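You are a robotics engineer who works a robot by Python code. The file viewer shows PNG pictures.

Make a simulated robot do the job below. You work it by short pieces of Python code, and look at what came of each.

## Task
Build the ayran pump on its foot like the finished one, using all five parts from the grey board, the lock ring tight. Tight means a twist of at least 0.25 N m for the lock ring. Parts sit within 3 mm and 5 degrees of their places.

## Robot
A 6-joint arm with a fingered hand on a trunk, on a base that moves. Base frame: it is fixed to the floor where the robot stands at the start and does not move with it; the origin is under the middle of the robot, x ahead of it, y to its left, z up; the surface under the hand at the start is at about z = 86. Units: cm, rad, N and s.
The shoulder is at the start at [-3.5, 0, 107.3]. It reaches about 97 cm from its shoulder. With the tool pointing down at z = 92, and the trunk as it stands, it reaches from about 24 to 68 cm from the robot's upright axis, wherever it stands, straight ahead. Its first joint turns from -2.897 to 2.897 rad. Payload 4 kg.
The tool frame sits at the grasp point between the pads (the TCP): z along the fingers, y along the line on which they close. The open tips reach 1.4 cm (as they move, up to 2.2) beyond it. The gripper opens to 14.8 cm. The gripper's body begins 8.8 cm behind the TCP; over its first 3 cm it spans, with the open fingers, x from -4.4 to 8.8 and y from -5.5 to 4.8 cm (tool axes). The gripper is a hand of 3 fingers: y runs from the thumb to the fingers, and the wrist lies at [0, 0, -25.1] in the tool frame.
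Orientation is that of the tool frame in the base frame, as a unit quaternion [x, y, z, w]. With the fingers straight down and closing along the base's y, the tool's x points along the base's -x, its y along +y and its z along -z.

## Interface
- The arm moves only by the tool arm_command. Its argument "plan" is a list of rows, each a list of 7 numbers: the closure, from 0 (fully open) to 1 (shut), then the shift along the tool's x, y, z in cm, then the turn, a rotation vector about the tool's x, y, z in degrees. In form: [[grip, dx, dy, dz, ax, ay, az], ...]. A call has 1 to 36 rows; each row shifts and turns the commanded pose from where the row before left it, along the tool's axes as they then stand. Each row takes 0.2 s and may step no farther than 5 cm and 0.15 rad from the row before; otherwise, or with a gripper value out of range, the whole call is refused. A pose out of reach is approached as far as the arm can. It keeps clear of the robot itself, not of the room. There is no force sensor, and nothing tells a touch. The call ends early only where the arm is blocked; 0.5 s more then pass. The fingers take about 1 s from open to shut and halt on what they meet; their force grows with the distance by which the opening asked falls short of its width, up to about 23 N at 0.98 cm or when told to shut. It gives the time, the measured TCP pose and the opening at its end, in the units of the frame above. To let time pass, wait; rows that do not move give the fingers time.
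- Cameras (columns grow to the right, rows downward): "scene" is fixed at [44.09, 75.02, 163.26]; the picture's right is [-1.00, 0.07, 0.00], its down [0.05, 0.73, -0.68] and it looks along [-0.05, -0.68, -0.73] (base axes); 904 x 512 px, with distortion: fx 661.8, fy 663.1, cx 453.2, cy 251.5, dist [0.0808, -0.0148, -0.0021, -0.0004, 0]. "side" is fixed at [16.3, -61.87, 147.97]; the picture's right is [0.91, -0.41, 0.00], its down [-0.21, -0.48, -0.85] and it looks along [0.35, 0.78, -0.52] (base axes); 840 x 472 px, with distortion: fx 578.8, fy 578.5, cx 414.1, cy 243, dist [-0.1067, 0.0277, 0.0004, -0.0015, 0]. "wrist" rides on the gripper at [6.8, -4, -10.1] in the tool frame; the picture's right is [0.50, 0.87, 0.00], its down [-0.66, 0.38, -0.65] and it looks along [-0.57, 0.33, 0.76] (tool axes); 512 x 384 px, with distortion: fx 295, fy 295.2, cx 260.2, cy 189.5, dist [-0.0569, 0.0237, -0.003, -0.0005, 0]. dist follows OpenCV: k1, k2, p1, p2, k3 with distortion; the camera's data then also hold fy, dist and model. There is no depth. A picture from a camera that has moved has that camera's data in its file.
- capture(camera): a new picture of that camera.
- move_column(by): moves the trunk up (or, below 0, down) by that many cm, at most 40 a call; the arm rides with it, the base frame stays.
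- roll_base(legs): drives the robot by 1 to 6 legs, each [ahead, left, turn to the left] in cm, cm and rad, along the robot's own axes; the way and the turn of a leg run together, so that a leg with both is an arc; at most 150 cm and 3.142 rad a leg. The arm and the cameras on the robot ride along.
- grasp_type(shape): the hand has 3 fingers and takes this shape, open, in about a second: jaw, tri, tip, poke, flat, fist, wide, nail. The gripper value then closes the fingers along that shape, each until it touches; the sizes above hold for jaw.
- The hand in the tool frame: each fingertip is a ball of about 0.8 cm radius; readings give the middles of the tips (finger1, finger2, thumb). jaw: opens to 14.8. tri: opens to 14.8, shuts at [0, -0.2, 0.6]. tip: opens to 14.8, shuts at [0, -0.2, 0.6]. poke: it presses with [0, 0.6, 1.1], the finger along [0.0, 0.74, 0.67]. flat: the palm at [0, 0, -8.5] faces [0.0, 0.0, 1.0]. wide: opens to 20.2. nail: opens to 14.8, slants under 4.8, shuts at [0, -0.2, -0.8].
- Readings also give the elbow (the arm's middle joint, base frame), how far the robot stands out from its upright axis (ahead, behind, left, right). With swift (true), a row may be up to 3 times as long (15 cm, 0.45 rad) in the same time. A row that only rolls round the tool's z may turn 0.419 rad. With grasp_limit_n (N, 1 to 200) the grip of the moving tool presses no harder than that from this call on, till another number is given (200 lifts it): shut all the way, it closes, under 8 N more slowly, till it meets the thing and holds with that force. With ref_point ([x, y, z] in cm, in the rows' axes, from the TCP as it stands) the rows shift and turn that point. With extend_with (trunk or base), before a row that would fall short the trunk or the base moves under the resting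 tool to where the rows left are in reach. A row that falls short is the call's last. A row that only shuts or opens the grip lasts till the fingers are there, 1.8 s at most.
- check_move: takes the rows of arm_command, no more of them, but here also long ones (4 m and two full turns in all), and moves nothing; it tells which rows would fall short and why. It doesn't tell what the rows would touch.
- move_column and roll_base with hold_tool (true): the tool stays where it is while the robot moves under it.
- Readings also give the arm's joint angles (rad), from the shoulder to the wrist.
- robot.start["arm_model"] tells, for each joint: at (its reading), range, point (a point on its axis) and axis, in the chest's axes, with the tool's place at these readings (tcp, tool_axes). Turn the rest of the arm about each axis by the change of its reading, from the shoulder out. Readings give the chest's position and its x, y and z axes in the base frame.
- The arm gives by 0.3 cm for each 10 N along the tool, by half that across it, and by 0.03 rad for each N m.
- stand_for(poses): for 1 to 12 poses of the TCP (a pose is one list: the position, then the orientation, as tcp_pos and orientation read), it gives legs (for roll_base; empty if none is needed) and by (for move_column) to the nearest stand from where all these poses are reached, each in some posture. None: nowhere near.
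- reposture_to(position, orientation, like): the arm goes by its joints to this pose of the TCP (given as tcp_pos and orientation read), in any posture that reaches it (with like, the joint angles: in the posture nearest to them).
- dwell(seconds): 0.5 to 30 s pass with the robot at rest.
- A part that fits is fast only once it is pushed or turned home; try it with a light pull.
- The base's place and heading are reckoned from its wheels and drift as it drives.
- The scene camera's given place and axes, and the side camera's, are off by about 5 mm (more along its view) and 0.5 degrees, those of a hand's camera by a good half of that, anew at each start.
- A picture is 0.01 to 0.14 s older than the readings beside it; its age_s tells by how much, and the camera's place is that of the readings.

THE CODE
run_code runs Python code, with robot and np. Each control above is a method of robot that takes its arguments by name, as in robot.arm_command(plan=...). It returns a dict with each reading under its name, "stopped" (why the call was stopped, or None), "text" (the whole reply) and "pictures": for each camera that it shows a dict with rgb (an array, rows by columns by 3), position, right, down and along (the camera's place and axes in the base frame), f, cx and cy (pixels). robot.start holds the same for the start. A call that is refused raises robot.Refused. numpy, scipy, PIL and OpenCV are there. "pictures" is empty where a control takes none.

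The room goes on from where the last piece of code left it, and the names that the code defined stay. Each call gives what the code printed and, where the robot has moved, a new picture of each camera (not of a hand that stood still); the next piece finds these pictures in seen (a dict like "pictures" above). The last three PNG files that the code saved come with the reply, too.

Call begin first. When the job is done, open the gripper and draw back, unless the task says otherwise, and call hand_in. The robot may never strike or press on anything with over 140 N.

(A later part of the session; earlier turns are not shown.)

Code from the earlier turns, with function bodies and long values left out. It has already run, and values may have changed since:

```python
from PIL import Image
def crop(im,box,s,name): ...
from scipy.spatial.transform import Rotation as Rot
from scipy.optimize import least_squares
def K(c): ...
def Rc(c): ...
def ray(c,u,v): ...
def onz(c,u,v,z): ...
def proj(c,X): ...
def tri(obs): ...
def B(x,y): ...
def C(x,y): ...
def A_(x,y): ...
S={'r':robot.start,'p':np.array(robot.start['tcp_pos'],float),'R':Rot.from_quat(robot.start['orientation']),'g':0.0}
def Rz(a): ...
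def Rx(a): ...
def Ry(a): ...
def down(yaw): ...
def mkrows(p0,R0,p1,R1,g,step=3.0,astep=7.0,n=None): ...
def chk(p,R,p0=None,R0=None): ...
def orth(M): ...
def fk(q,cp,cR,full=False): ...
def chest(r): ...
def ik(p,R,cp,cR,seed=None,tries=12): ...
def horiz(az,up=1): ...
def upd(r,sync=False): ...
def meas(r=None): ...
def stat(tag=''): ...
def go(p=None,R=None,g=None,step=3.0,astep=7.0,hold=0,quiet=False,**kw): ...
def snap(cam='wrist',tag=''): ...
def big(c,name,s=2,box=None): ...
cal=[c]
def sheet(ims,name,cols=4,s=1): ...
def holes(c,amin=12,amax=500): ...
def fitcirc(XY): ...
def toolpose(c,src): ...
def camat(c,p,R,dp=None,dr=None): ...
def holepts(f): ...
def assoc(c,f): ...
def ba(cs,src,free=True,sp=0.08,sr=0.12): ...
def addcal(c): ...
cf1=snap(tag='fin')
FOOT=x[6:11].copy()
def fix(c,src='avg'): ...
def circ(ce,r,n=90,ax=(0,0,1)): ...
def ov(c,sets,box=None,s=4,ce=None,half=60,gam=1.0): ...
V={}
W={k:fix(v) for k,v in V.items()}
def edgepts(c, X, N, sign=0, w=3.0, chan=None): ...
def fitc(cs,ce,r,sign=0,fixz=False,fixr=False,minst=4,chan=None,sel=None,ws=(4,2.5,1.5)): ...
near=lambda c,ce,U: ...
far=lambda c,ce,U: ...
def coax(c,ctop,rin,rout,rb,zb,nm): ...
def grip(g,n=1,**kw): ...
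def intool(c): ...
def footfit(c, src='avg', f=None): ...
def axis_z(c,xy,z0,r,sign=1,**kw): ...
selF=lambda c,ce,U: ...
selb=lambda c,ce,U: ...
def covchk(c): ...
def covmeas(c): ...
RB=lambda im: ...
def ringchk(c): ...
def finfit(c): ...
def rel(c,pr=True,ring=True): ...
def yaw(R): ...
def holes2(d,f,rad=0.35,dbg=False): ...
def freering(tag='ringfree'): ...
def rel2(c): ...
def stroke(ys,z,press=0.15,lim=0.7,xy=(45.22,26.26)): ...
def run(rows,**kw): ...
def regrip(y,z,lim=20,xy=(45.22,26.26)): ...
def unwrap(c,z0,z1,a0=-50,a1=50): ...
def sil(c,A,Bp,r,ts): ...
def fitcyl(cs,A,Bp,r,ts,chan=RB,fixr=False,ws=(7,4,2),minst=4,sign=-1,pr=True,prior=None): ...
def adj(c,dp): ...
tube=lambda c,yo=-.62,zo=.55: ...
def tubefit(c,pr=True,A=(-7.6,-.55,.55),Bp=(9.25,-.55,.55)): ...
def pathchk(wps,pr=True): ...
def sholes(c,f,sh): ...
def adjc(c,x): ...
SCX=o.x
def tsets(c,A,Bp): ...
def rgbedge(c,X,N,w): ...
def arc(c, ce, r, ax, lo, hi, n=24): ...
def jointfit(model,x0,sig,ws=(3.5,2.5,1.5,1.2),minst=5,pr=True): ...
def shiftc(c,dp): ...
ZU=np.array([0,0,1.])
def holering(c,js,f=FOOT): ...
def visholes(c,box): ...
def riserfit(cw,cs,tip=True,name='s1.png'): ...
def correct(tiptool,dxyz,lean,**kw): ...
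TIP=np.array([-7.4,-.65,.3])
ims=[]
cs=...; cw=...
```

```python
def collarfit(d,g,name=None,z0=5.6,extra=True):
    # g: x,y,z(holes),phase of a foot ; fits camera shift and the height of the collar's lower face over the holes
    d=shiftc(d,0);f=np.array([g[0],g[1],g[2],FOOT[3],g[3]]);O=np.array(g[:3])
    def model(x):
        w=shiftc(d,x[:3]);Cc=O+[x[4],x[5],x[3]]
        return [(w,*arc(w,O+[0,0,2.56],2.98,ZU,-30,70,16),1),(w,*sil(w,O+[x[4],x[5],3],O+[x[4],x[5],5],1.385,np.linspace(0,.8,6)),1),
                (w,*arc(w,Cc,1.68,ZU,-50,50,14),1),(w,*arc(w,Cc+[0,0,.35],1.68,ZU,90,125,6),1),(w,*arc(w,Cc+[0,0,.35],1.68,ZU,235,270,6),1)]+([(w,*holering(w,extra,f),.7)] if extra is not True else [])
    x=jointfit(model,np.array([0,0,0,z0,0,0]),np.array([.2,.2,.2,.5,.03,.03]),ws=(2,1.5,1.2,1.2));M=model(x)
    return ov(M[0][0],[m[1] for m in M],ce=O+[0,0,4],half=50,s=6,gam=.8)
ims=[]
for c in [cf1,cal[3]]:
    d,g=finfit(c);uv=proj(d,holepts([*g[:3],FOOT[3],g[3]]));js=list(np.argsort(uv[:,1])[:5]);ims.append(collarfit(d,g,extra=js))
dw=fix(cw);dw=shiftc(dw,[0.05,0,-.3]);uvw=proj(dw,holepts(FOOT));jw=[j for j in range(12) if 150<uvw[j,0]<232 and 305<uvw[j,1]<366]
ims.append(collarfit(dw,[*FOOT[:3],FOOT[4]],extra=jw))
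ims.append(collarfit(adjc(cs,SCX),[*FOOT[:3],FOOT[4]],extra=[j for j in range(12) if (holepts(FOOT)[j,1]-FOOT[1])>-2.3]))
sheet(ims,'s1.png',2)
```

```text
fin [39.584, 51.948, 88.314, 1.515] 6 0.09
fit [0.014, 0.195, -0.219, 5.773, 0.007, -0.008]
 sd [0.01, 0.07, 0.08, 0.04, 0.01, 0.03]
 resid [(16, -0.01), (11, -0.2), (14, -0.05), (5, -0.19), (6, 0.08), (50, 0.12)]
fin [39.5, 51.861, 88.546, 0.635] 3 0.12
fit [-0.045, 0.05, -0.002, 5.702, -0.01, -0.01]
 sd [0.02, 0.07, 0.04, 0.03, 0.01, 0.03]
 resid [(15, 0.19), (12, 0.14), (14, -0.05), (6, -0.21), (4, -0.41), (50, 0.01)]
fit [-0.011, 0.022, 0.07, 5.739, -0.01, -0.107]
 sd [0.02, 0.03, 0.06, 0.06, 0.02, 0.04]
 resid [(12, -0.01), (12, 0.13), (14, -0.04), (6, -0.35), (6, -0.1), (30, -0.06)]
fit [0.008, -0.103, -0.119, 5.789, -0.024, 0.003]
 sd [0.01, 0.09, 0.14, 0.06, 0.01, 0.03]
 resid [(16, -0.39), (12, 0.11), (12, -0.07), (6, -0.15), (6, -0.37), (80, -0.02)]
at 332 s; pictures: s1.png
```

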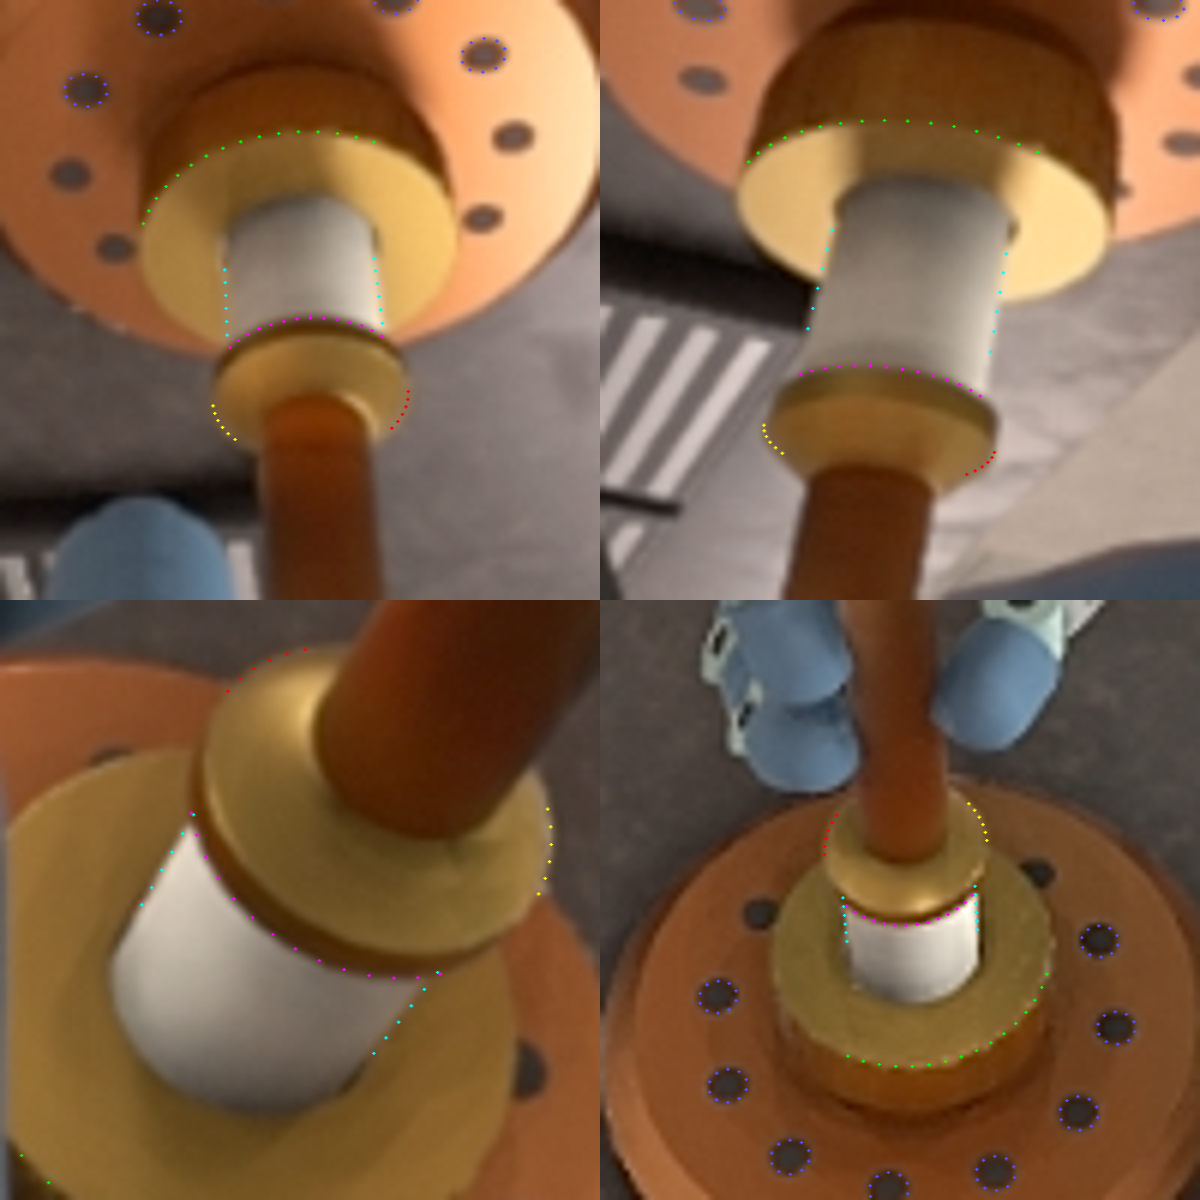

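```python
ims=[]
def look():
    cw=snap(tag='ri');cs=snap('scene');print(S['r']['fingertips'])
    ims.append(np.vstack([ov(cs,[],box=(365,300,455,390),s=4,gam=.8),ov(cw,[],box=(145,205,235,295),s=4,gam=.8)]));return cw,cs
go(S['p']-[0,0,.5],step=.2,hold=2);look()
go(S['p']+[0,0,.5],step=.2,hold=1);look()
go(S['p']+[0,0,.5],step=.2,hold=2);look()
sheet(ims,'s1.png',3)
```

```text
tcp [45.83 26.1  99.65] err [-0.22  0.12 -0.11] rot err(base,deg) [ 0.13  0.05 -0.29] w 2.49 q [ 0.12  0.58  0.    2.16  1.5   1.62 -1.35] t 333.1
[[1.29, 0.95, 0.45], [-1.0, 0.77, 0.3], [-0.02, -2.09, 0.62]]
 tcp [45.86 26.14 99.91] err [-0.19  0.16 -0.35] rot err(base,deg) [-0.1   0.05 -0.06] w 2.29 q [ 0.12  0.57  0.    2.16  1.5   1.62 -1.34] t 334.0
[[1.11, 0.93, 0.42], [-1.05, 0.96, 0.31], [-0.02, -2.09, 0.62]]
 tcp [ 45.92  26.18 100.28] err [-0.13  0.2  -0.48] rot err(base,deg) [-0.16 -0.   -0.12] w 2.2 q [ 0.12  0.56  0.    2.17  1.5   1.62 -1.33] t 335.1
[[0.78, 0.97, 0.27], [-1.14, 0.97, 0.42], [-0.02, -2.09, 0.62]]
at 335 s; pictures: scene, wrist, side, s1.png
```

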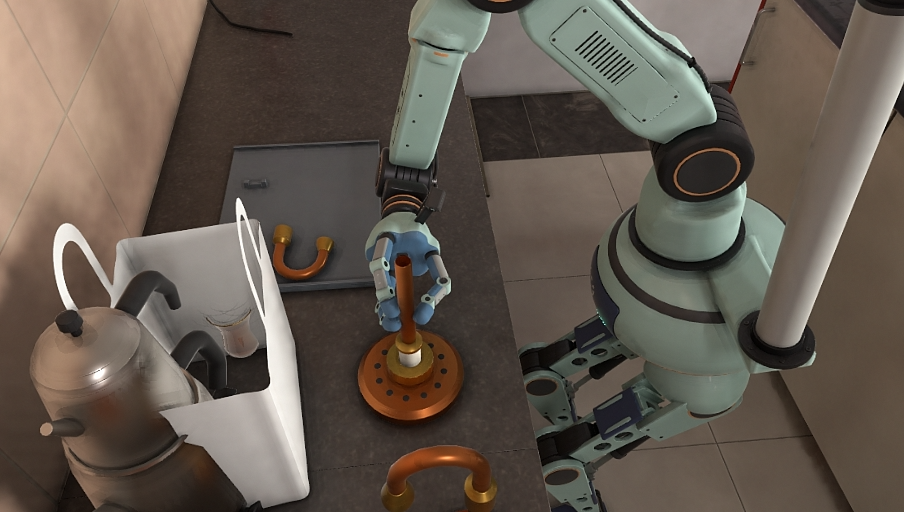

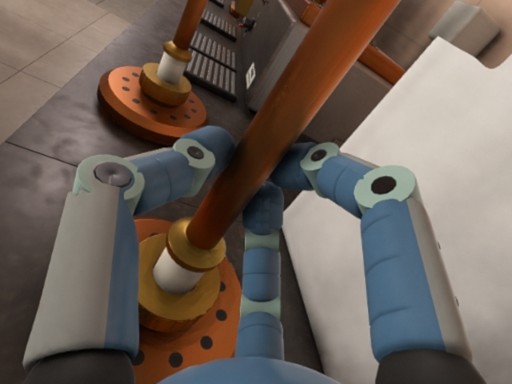

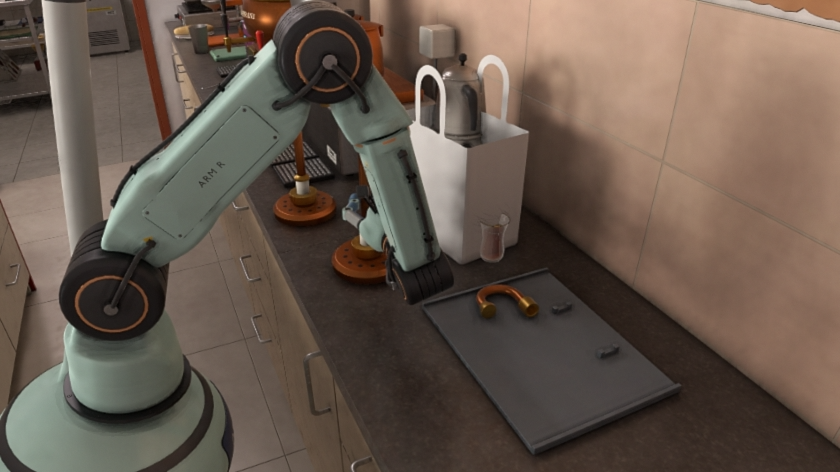

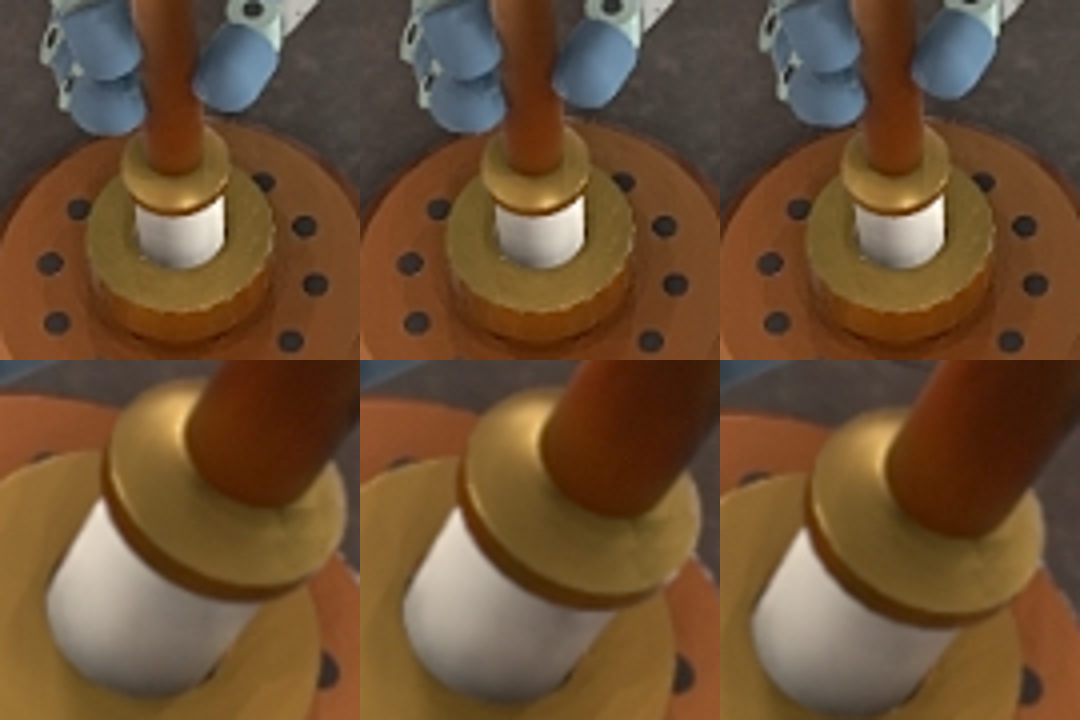

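```python
go(S['p']-[0,0,.15],quiet=True)
grip(0.76,2);grip(0.6,2)
go(S['p']+[0,-4,0.5],step=1,quiet=True)
go((46,14,106),horiz(88),step=2,hold=1)
cR1=snap(tag='riser_up');cs=snap('scene');cR1s=cs
wps=[((48,6,110),down(-90)),((58,2,101),down(-90))]
if pathchk(wps):
    for p,R in wps: go(p,R,g=0.0,step=2.5,astep=6,quiet=True)
for nm,p,R in [('sq0',(60,3,96),down(-100)),('sq1',(60,1,95),down(-30)),('sq2',(61,1,95.5),down(30)),('sq3',(61.5,1.5,97),down(-150))]:
    if nm=='sq3': go(p,down(-60),quiet=True)
    go(p,R,hold=1);V[nm]=snap(tag=nm);W[nm]=fix(V[nm])
sheet([V[k] for k in ['sq0','sq1','sq2','sq3']],'s1.png',2,1.4)
```

```text
g 0.76 w 3.57 [[2.18, 1.27, 0.66], [-2.14, 1.22, 0.42], [0.02, -2.62, 0.64]]
g 0.6 w 5.94 [[3.19, 1.91, 0.64], [-3.16, 1.82, 0.5], [-0.1, -3.87, 0.66]]
 tcp [ 45.78  14.07 105.88] err [-0.22  0.07 -0.12] rot err(base,deg) [-0.29 -0.05 -0.35] w 5.94 q [ 0.41  0.46  0.    2.09  1.26  1.77 -1.18] t 340.9
[ 48.   6. 110.] q [-0.01 -0.03  0.    1.8  -0.    1.2   0.01] err 0.00 jump 0.17 elbow [ 14.37   5.78 143.91] wrist [ 47.99   6.   135.07]
[ 58.   2. 101.] q [ 0.08  0.3   0.    1.59  0.01  1.08 -0.08] err 0.00 jump 0.11 elbow [ 25.83   4.62 139.  ] wrist [ 57.99   2.   126.07]
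 tcp [59.62  2.92 95.59] err [-0.38 -0.08 -0.41] rot err(base,deg) [ 0.06 -0.25 -0.07] w 14.73 q [0.06 0.4  0.   1.59 0.01 0.98 0.11] t 347.8
 tcp [59.8   0.86 94.69] err [-0.2  -0.14 -0.31] rot err(base,deg) [ 0.19 -0.17  0.2 ] w 14.73 q [ 0.1   0.42  0.    1.59  0.02  0.96 -1.16] t 350.2
 tcp [60.74  1.01 95.35] err [-0.26  0.01 -0.15] rot err(base,deg) [-0.   -0.    0.27] w 14.73 q [ 0.09  0.44  0.    1.53  0.02  1.   -2.2 ] t 352.4
 tcp [61.18  1.47 96.79] err [-0.32 -0.03 -0.21] rot err(base,deg) [0.11 0.03 0.13] w 14.73 q [0.08 0.43 0.   1.5  0.02 1.04 0.96] t 358.3
at 358 s; pictures: scene, wrist, side, s1.png
```

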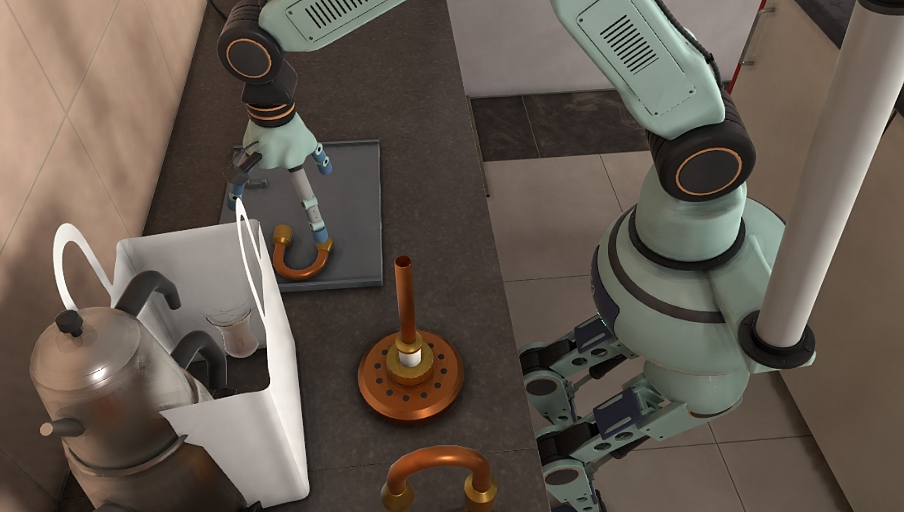

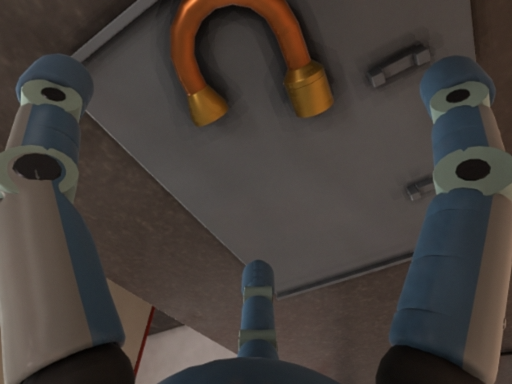

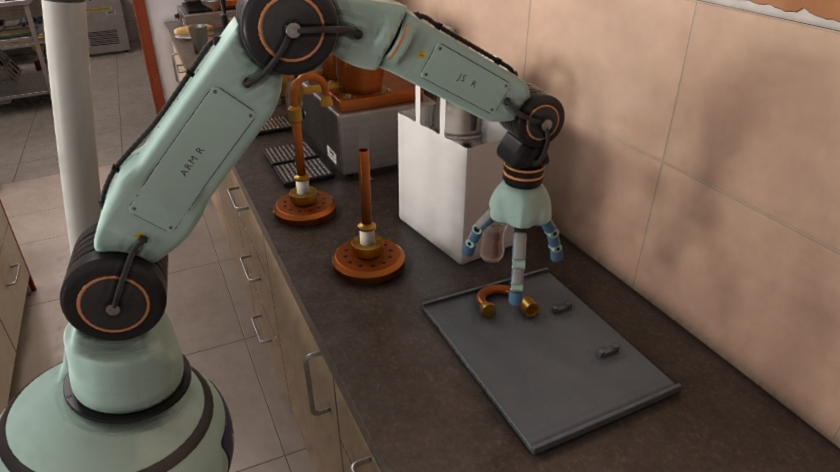

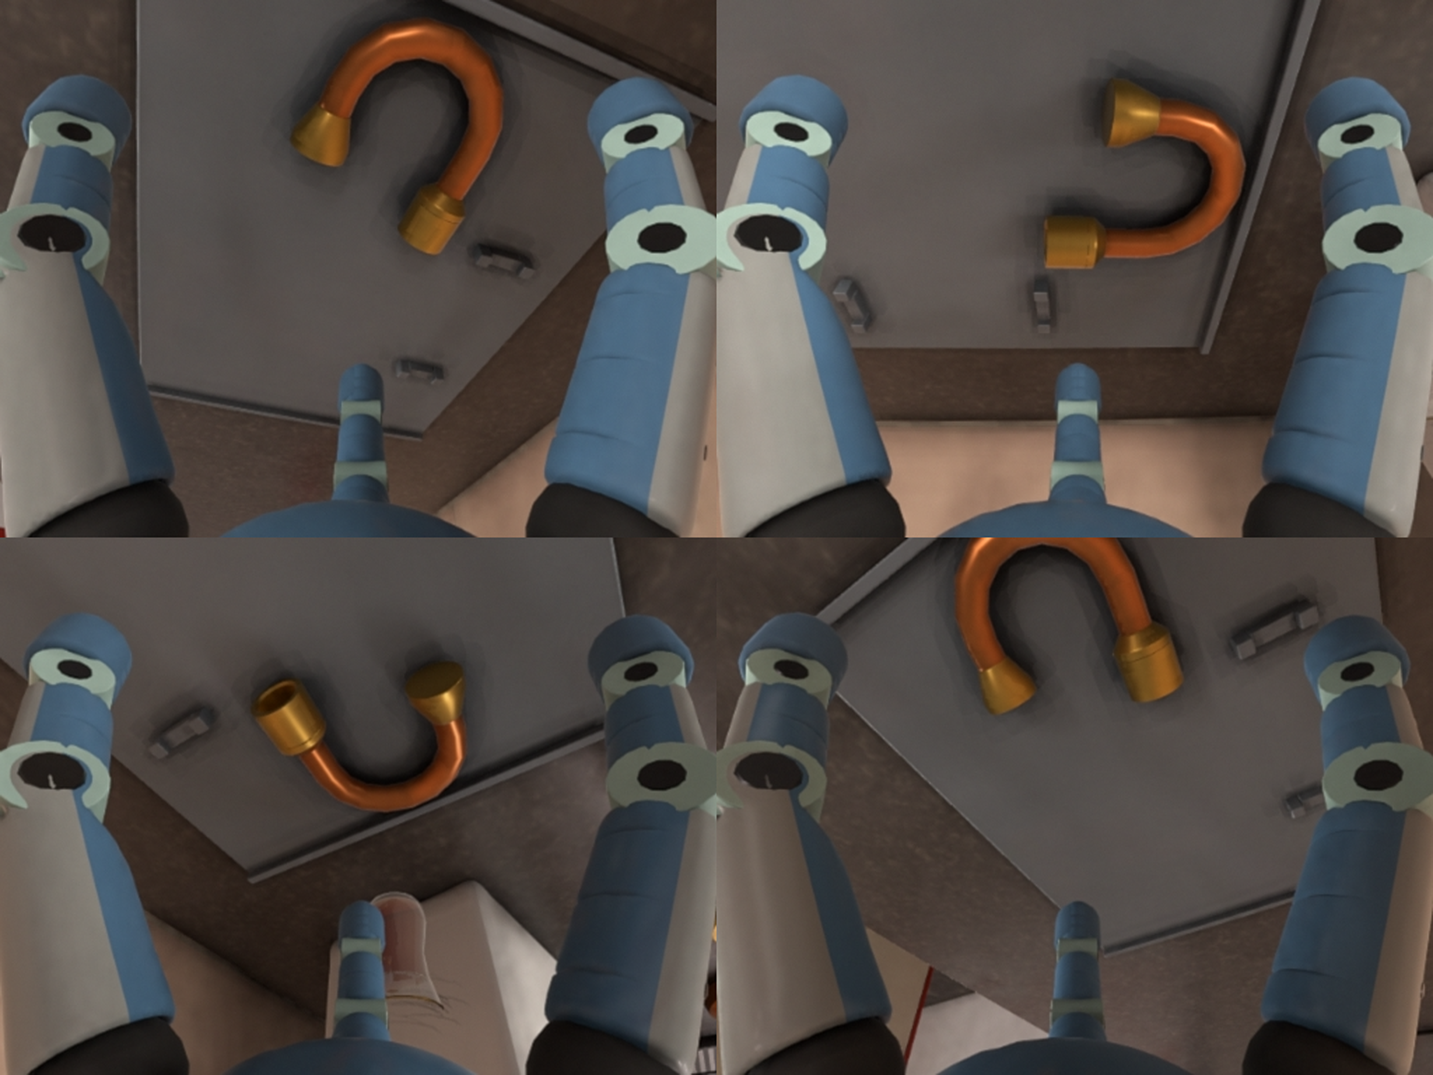

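```python
def curvesil(c,Pts,Tan,rad):
    X=[];N=[]
    for P0,u,r in zip(Pts,Tan,rad):
        w=c['position']-P0;w=w-u*(w@u);D=np.linalg.norm(w);w=w/D;v=np.cross(u,w)
        for s in (1,-1):
            n=w*r/D+s*v*np.sqrt(1-(r/D)**2);X.append(P0+r*n);N.append(n)
    return np.array(X),np.array(N)
# shape: rs, ls, rt, hb, Rb, hn0, rn
def spoutparts(c,O,R,sh):
    rs,ls,rt,hb,Rb,hn0,rn=sh;e=R.apply([1,0,0]);a=R.apply([0,0,1]);out={}
    out['sock']=sil(c,O,O+ls*a,rs,np.linspace(.15,.85,6))
    th=np.radians(np.linspace(5,175,16));hs=np.linspace(3.6,hb-.1,4)
    Pts=np.r_[[O+h*a for h in hs],[O+hb*a+Rb*e+Rb*(-np.cos(t)*e+np.sin(t)*a) for t in th]];Tan=np.r_[[a]*4,[np.sin(t)*e+np.cos(t)*a for t in th]]
    out['tube']=curvesil(c,Pts,Tan,[rt]*len(Pts))
    def rim(ce,r):
        facing=(c['position']-ce)@a<0
        X,N=arc(c,ce,r,a,110,250,10) if facing else arc(c,ce,r,a,-70,70,10)
        return X,N*0.3-a
    out['mouth']=rim(O,rs);out['noz']=rim(O+2*Rb*e+hn0*a,rn)
    return out
def frame(a,e):
    a=np.array(a,float);a/=np.linalg.norm(a);e=np.array(e,float);e=e-a*(e@a);e/=np.linalg.norm(e);return Rot.from_matrix(np.array([e,np.cross(a,e),a]).T)
print(tri([(W['sq0'],301,172),(W['sq1'],234,173),(W['sq2'],198,114),(W['sq3'],314,107)]),tri([(W['sq0'],226,109),(W['sq1'],283,81),(W['sq2'],311,102),(W['sq3'],212,117)]))
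print(tri([(W['sq0'],303,27),(W['sq1'],365,118),(W['sq2'],277,184)]))
cs4=[shiftc(W[k],0) for k in ['sq0','sq1','sq2','sq3']]
O0=np.array([64.3,-0.6,88.15]);R0=frame([0,1,-.04],[-1,0,0]);sh0=np.array([1.3,2.3,.85,5.6,3.45,2.2,1.3])
def model(x):
    M=[]
    for i,c in enumerate(cs4):
        w=shiftc(c,x[13+3*i:16+3*i]);P_=spoutparts(w,O0+x[:3],Rot.from_rotvec(x[3:6],degrees=True)*R0,x[6:13])
        for k in P_:
            X,N=P_[k];M.append((w,X,N,1))
    return M
x=jointfit(model,np.r_[np.zeros(6),sh0,np.zeros(12)],np.r_[[.5]*3,[5]*3,.2,.01,.2,1,.5,1,.2,[.06]*12],ws=(10,7,4,2.5,1.5))
SO=O0+x[:3];SR=Rot.from_rotvec(x[3:6],degrees=True)*R0;SH=x[6:13].copy();print(SO,SR.as_matrix().T.round(3).tolist(),SH)
M=model(x)
sheet([ov(M[4*i][0],[m[1] for m in M[4*i:4*i+4]],ce=SO+SR.apply([3.4,0,4.6]),half=95,s=3,gam=.8) for i in range(4)],'s1.png',2)
```

```text
(array([64.27, -0.76, 88.53]), [0.11, 0.06, 0.11, 0.06]) (array([57.79,  2.12, 88.43]), [0.06, 0.16, 0.11, 0.11])
(array([61.5 ,  7.87, 86.96]), [0.82, 0.69, 1.46])
fit [0.247, -0.202, 0.254, -2.204, -1.367, -1.677, 1.129, 2.3, 0.745, 5.152, 3.671, 2.69, 1.576, 0.005, 0.036, 0.007, 0.189, -0.019, -0.22, -0.09, -0.067, 0.285, -0.023, 0.052, 0.029]
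 sd [0.05, 0.02, 0.1, 0.34, 0.3, 0.22, 0.01, 0.01, 0.01, 0.03, 0.02, 0.05, 0.1, 0.05, 0.05, 0.05, 0.07, 0.0, 0.07, 0.05, 0.05, 0.07, 0.05, 0.04, 0.05]
 resid [(11, 0.39), (30, 0.06), (8, -0.1), (2, -0.41), (4, -0.93), (28, -0.04), (8, 0.28), (3, 0.05), (12, 0.0), (31, 0.07), (7, 0.04), (7, 0.21), (9, -0.04), (15, -0.14), (8, 0.05), (4, -0.48)]
[64.55 -0.8  88.4 ] [[-0.999, 0.029, -0.024], [-0.022, 0.079, 0.997], [0.031, 0.996, -0.078]] [1.13 2.3  0.75 5.15 3.67 2.69 1.58]
at 358 s; pictures: s1.png
```

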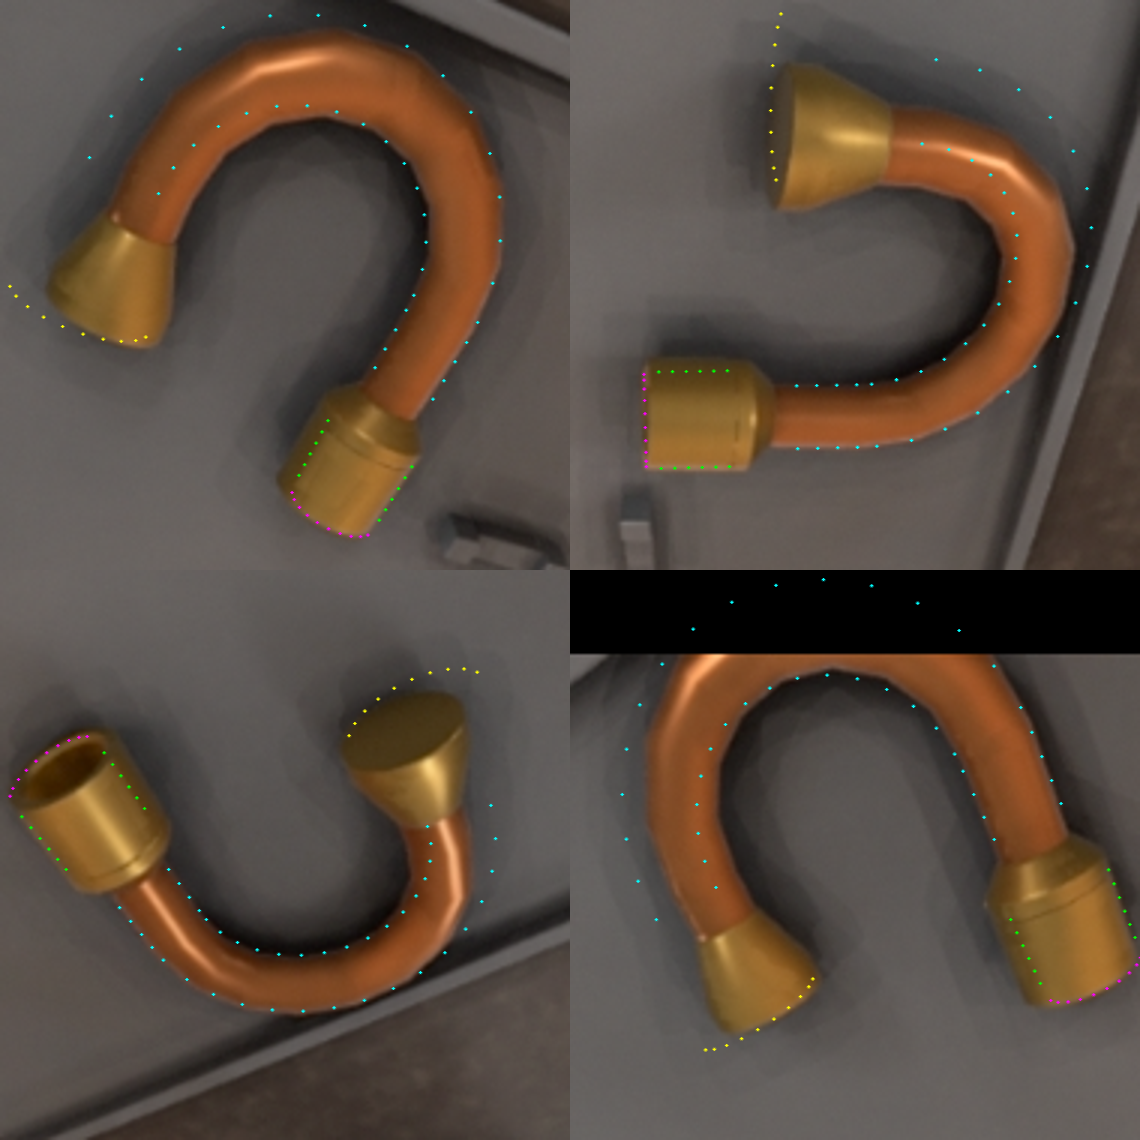

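```python
def jointfit(model,x0,sig,ws=(3.5,2.5,1.5,1.2),minst=5,pr=True,chroma=0,xs=None):
    x=np.array(x0 if xs is None else xs,float)
    for it,w in enumerate(ws):
        D=[]
        for c,X,N,wt in model(x):
            m,n,st=edgepts(c,X,N,-1,w,RB) if it<chroma else rgbedge(c,X,N,w)
            ins=(m[:,0]>2)&(m[:,1]>2)&(m[:,0]<c['rgb'].shape[1]-3)&(m[:,1]<c['rgb'].shape[0]-3)
            D.append((m,n,(st>minst)*wt*ins))
        def res(y): return np.concatenate([((proj(c,X)-m)*n).sum(1)*k/0.35 for (c,X,N,wt),(m,n,k) in zip(model(y),D)]+[(y-x0)/sig])
        o=least_squares(res,x,loss='soft_l1',f_scale=1,max_nfev=25);x=o.x
    if pr:
        print('fit',x.round(3).tolist());print(' sd',np.sqrt(np.diag(np.linalg.inv(o.jac.T@o.jac))).round(2).tolist())
        print(' resid',[(int((k>0).sum()),round(float(np.mean((((proj(c,X)-m)*n).sum(1))[k>0])),2) if (k>0).any() else None) for (c,X,N,wt),(m,n,k) in zip(model(x),D)])
    return x
O0=np.array([64.27,-0.75,88.3]);R0=frame([0,1,-.05],[-1,0,0]);sh0=np.array([1.33,2.3,.78,5.3,3.25,2.8,1.3])
x=jointfit(model,np.r_[np.zeros(6),sh0,np.zeros(12)],np.r_[[.5]*3,[5]*3,.2,.01,.2,1,.5,1,.1,[.06]*12],ws=(9,6,3,2,1.2),chroma=3)
SO=O0+x[:3];SR=Rot.from_rotvec(x[3:6],degrees=True)*R0;SH=x[6:13].copy();print(SO,SR.as_matrix().T.round(3).tolist(),SH)
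M=model(x)
sheet([ov(M[4*i][0],[m[1] for m in M[4*i:4*i+4]],ce=SO+SR.apply([3.4,0,4.6]),half=95,s=3,gam=.8) for i in range(4)],'s1.png',2)
```

```text
fit [0.096, -0.011, -0.004, -0.265, 0.393, -3.495, 1.305, 2.298, 0.685, 5.212, 3.285, 2.883, 2.156, 0.06, -0.059, -0.071, -0.006, 0.043, -0.014, -0.034, -0.003, 0.135, -0.035, -0.011, -0.044]
 sd [0.05, 0.04, 0.09, 0.32, 0.34, 0.26, 0.01, 0.01, 0.01, 0.03, 0.02, 0.08, 0.16, 0.04, 0.05, 0.05, 0.04, 0.04, 0.05, 0.04, 0.05, 0.06, 0.05, 0.04, 0.05]
 resid [(12, -0.33), (31, -0.28), (9, -0.16), (4, -0.02), (12, -0.52), (22, -0.37), (3, -0.13), (3, 0.79), (9, -0.42), (29, -0.19), (9, 0.18), (5, 0.2), (6, 0.13), (24, -0.12), (9, -0.09), (3, -0.19)]
[64.37 -0.76 88.3 ] [[-0.998, 0.061, 0.007], [0.01, 0.054, 0.998], [0.061, 0.997, -0.055]] [1.31 2.3  0.69 5.21 3.28 2.88 2.16]
at 358 s; pictures: s1.png
```

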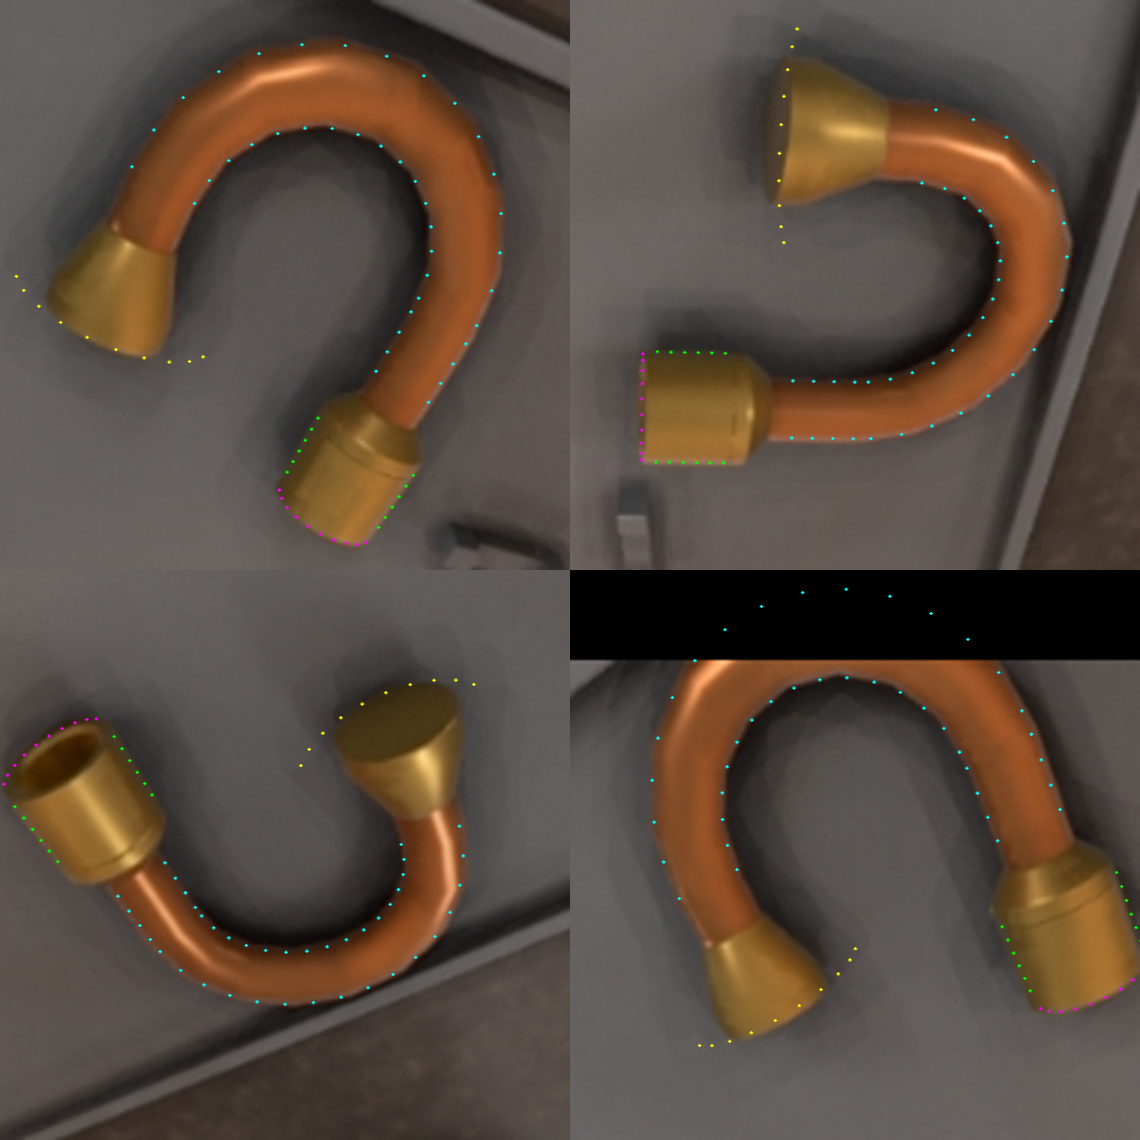

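```python
S['p']=S['p']+[-0.25,-0.03,-0.23]
SH[6]=1.3;SH[2]=0.71;SH[5]=2.83
th=np.radians(20);Rb,hb=SH[4],SH[3]
Gl=np.array([Rb*(1-np.cos(th)),0,hb+Rb*np.sin(th)]);tl=np.array([np.sin(th),0,np.cos(th)]);nl=np.array([-np.cos(th),0,np.sin(th)])
RtL=Rot.from_matrix(np.array([tl,nl,np.cross(tl,nl)]).T);ptL=Gl-RtL.apply([0,-.32,.55])
def spoutfit(cs,O0,R0,sig=.06,ws=(5,3,2,1.2),chroma=2,keys=('sock','tube','mouth','noz')):
    cs=[shiftc(c,0) for c in cs]
    def model(x):
        M=[]
        for i,c in enumerate(cs):
            w=shiftc(c,x[6+3*i:9+3*i]);P_=spoutparts(w,O0+x[:3],Rot.from_rotvec(x[3:6],degrees=True)*R0,SH)
            M+=[(w,*P_[k],1) for k in keys]
        return M
    x=jointfit(model,np.zeros(6+3*len(cs)),np.r_[[.5]*3,[5]*3,[sig]*3*len(cs)],ws=ws,chroma=chroma)
    return O0+x[:3],Rot.from_rotvec(x[3:6],degrees=True)*R0,model(x),x
SO,SR,M,x=spoutfit(cs4,SO,SR);print(SO,SR.as_matrix().T.round(3).tolist())
PG=SO+SR.apply(ptL);RG=SR*RtL;print(PG,yaw(RG))
go(PG+[0,0,7],RG,g=0.5,quiet=True)
go(PG+[0,0,3],g=0.72,step=1.5,hold=2)
c=snap(tag='sp');d=fix(c)
P_=spoutparts(d,SO,SR,SH)
Image.fromarray(ov(d,[P_[k][0] for k in P_],box=(100,0,420,280),s=3,gam=.8)).save('s1.png');print(toolpose(c,'avg')[0]-S['p'])
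```

```text
fit [-0.041, 0.02, 0.067, -1.805, -0.416, -0.701, 0.034, 0.016, -0.006, -0.049, -0.016, -0.02, 0.009, -0.013, 0.104, 0.0, 0.013, -0.031]
 sd [0.03, 0.03, 0.04, 0.2, 0.29, 0.09, 0.04, 0.03, 0.04, 0.04, 0.03, 0.04, 0.04, 0.03, 0.05, 0.03, 0.03, 0.04]
 resid [(12, -0.38), (34, -0.08), (10, 0.01), (1, -0.65), (12, -0.53), (35, -0.45), (9, 0.3), (5, -0.27), (11, -0.16), (34, -0.13), (7, 0.07), (0, None), (12, -0.19), (26, -0.02), (10, 0.01), (1, -0.74)]
[64.33 -0.74 88.36] [[-0.997, 0.073, -0.003], [0.004, 0.086, 0.996], [0.073, 0.994, -0.086]]
[64.9   5.7  88.36] -74.19776238490743
 tcp [64.98  5.97 91.34] err [ 0.08  0.27 -0.02] rot err(base,deg) [-0.22 -0.35  0.  ] w 4.22 q [-0.04  0.59  0.    1.38 -0.11  1.   -0.17] t 362.1
[0.17 0.22 0.01]
at 362 s; pictures: scene, wrist, side, s1.png
```

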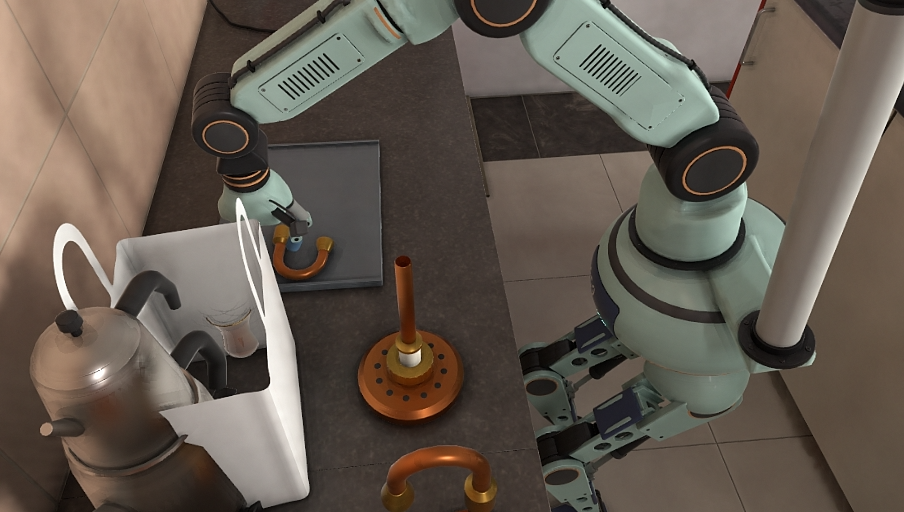

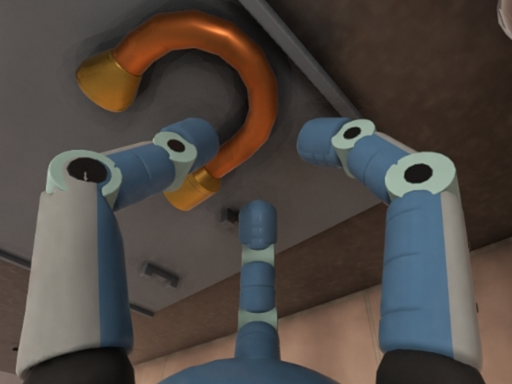

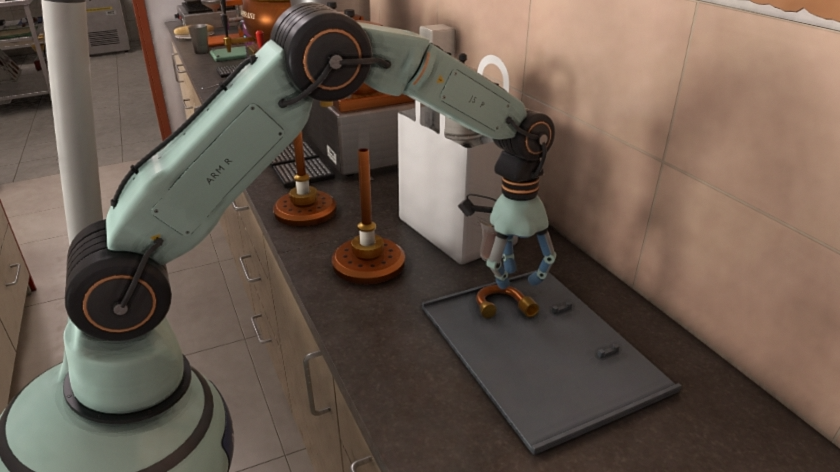

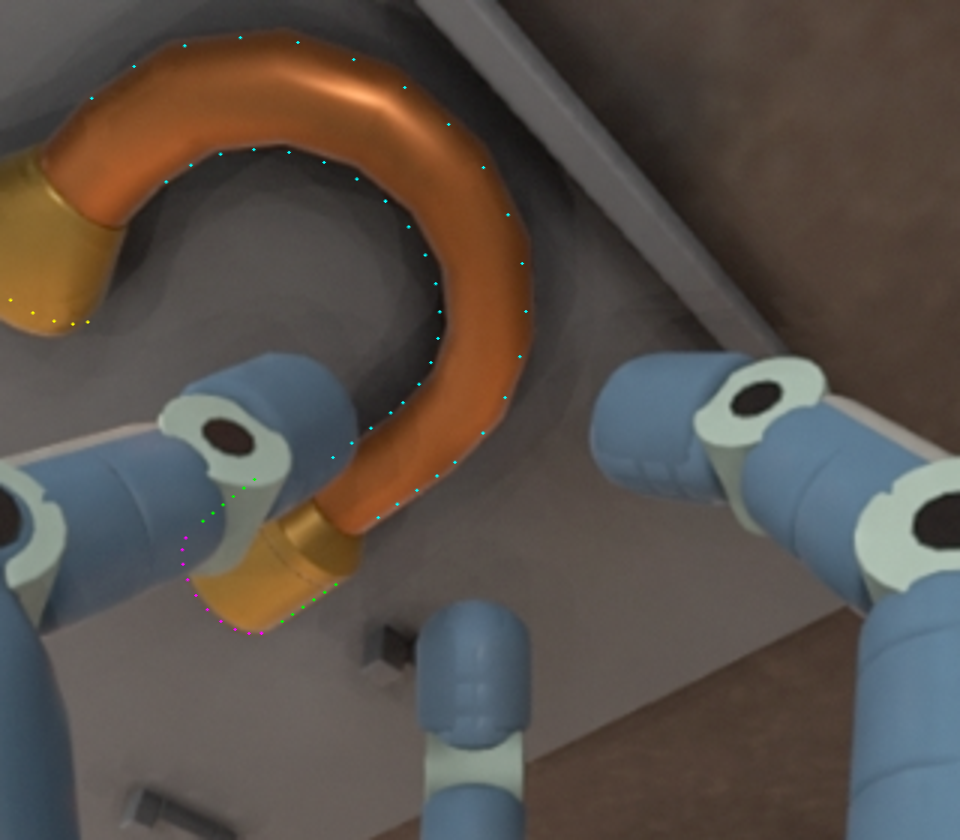

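```python
PGc=PG-[0.13,0.24,-0.07]
go(PGc+[0,0,1.2],g=0.75,step=1,quiet=True)
go(PGc,step=0.4,hold=2)
c0=snap(tag='sp');print(S['r']['fingertips'])
grip(0.8,2,grasp_limit_n=7);grip(0.85,2);grip(0.89,2);grip(0.93,2)
c1=snap(tag='sp')
r=robot.dwell(seconds=1.5);S['r']=r;print(r['fingertips'],r['width'])
c2=snap(tag='sp')
OT=RtL.inv().apply(-ptL);RT=RtL.inv()
def spov(c,O=None,R=None,**kw):
    t=intool(c);P_=spoutparts(t,OT if O is None else O,RT if R is None else R,SH);return ov(t,[P_[k][0] for k in P_],box=(60,20,340,280),s=2,**kw)
sheet([spov(c) for c in (c0,c1,c2)],'s1.png',3,.9)
```

```text
tcp [64.81  5.49 88.52] err [0.04 0.03 0.09] rot err(base,deg) [-0.07 -0.33 -0.07] w 3.51 q [-0.03  0.62  0.    1.41 -0.12  0.94 -0.17] t 364.2
[[2.3, 1.28, 0.56], [-2.27, 1.31, 0.65], [-0.03, -2.68, 0.64]]
g 0.8 w 2.89 [[2.01, 1.11, 0.58], [-2.1, 1.13, 0.66], [-0.03, -2.27, 0.59]]
g 0.85 w 2.28 [[1.33, 0.86, 0.4], [-1.27, 0.84, 0.36], [0.04, -1.73, 0.5]]
g 0.89 w 2.27 [[1.33, 0.86, 0.4], [-1.27, 0.69, 0.41], [-0.03, -1.74, 0.51]]
g 0.93 w 2.25 [[1.33, 0.86, 0.4], [-1.31, 0.84, 0.41], [-0.03, -1.74, 0.51]]
[[1.42, 0.64, 0.42], [-1.28, 0.68, 0.42], [-0.03, -1.74, 0.51]] 2.25
at 369 s; pictures: scene, wrist, side, s1.png
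```

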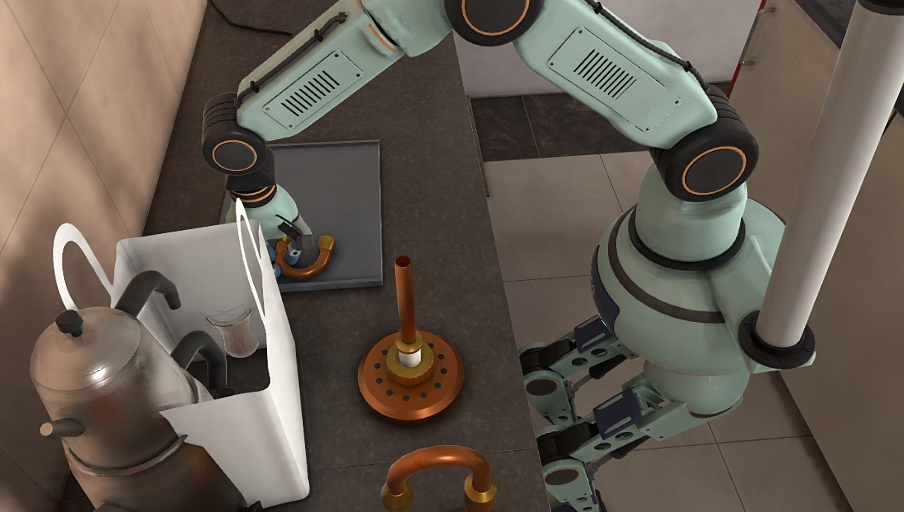

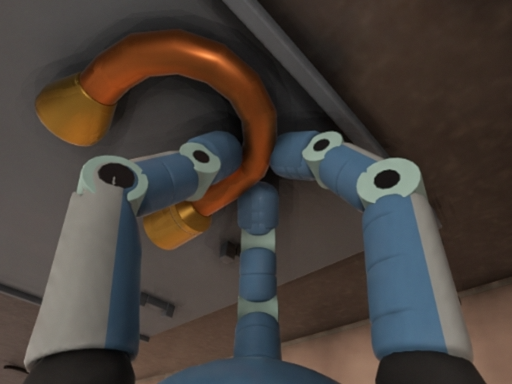

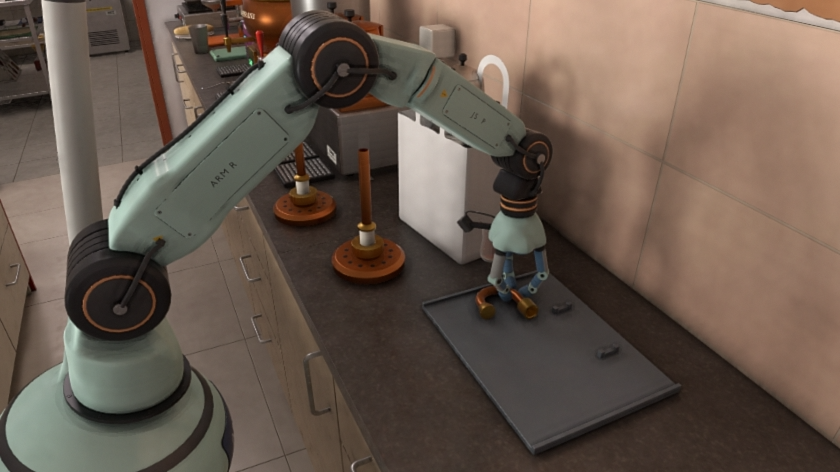

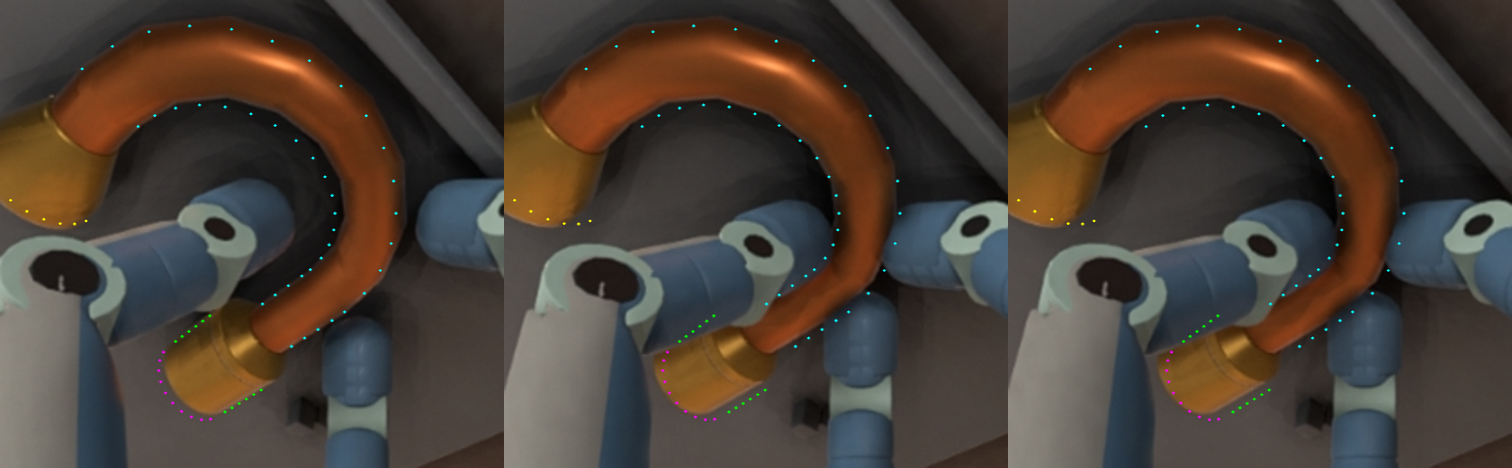

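```python
go(S['p']+[0,0,1.2],step=0.3,hold=2);c3=snap(tag='sp');print(S['r']['fingertips'])
r=robot.dwell(seconds=1.5);S['r']=r;print(r['fingertips'],r['width'])
c4=snap(tag='sp')
sheet([spov(c) for c in (c2,c3,c4)],'s1.png',3,.9)
wps=[((57,0,96),down(-70)),((46,6,108),down(-20)),((40,14,121),down(30)),((39,22,122),down(65))]
Rf=lambda az:frame([0,0,1],[np.cos(np.radians(az)),np.sin(np.radians(az)),0])*RtL
wps+=[((41,29,121),Rf(52)),((45.5,26.5,118),Rf(52)),((45.5,26.5,113.5),Rf(52))]
print(pathchk(wps))
```

```text
tcp [64.78  5.59 89.65] err [0.01 0.13 0.02] rot err(base,deg) [-0.23 -0.35 -0.07] w 2.25 q [-0.04  0.61  0.    1.41 -0.12  0.96 -0.17] t 370.6
[[1.42, 0.64, 0.42], [-1.28, 0.68, 0.42], [-0.03, -1.74, 0.51]]
[[1.42, 0.64, 0.42], [-1.28, 0.68, 0.42], [-0.03, -1.74, 0.51]] 2.16
[57.  0. 96.] q [ 0.12  0.34  0.    1.69  0.02  0.95 -0.48] err 0.00 jump 0.11 elbow [ 26.99   3.84 138.2 ] wrist [ 56.99  -0.   121.07]
[ 46.   6. 108.] q [-0.01 -0.07  0.    1.91 -0.    1.14 -1.21] err 0.00 jump 0.13 elbow [ 13.07   5.74 144.21] wrist [ 45.99   6.   133.07]
[ 40.  14. 121.] q [-0.29 -0.25  0.    1.73 -0.05  1.49 -1.8 ] err 0.00 jump 0.10 elbow [  6.68   4.16 144.92] wrist [ 40.    14.   146.07]
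[ 39.  22. 122.] q [-0.55 -0.18  0.    1.65 -0.09  1.53 -2.15] err 0.00 jump 0.07 elbow [  9.28   4.11 144.75] wrist [ 39.    22.   147.07]
[ 41.  29. 121.] q [-1.24  0.23  0.    2.05 -1.45  1.92 -2.68] err 0.00 jump 0.11 elbow [ 15.39  17.19 141.8 ] wrist [ 21.24  44.43 121.  ]
[ 45.5  26.5 118. ] q [-1.11  0.25  0.    2.09 -1.52  1.81 -2.62] err 0.00 jump 0.07 elbow [ 17.25  17.41 141.14] wrist [ 25.74  41.93 118.  ]
[ 45.5  26.5 113.5] q [-1.09  0.34  0.    2.12 -1.51  1.79 -2.5 ] err 0.00 jump 0.06 elbow [ 18.63  20.06 139.57] wrist [ 25.74  41.93 113.5 ]
True
at 372 s; pictures: scene, wrist, side, s1.png
```

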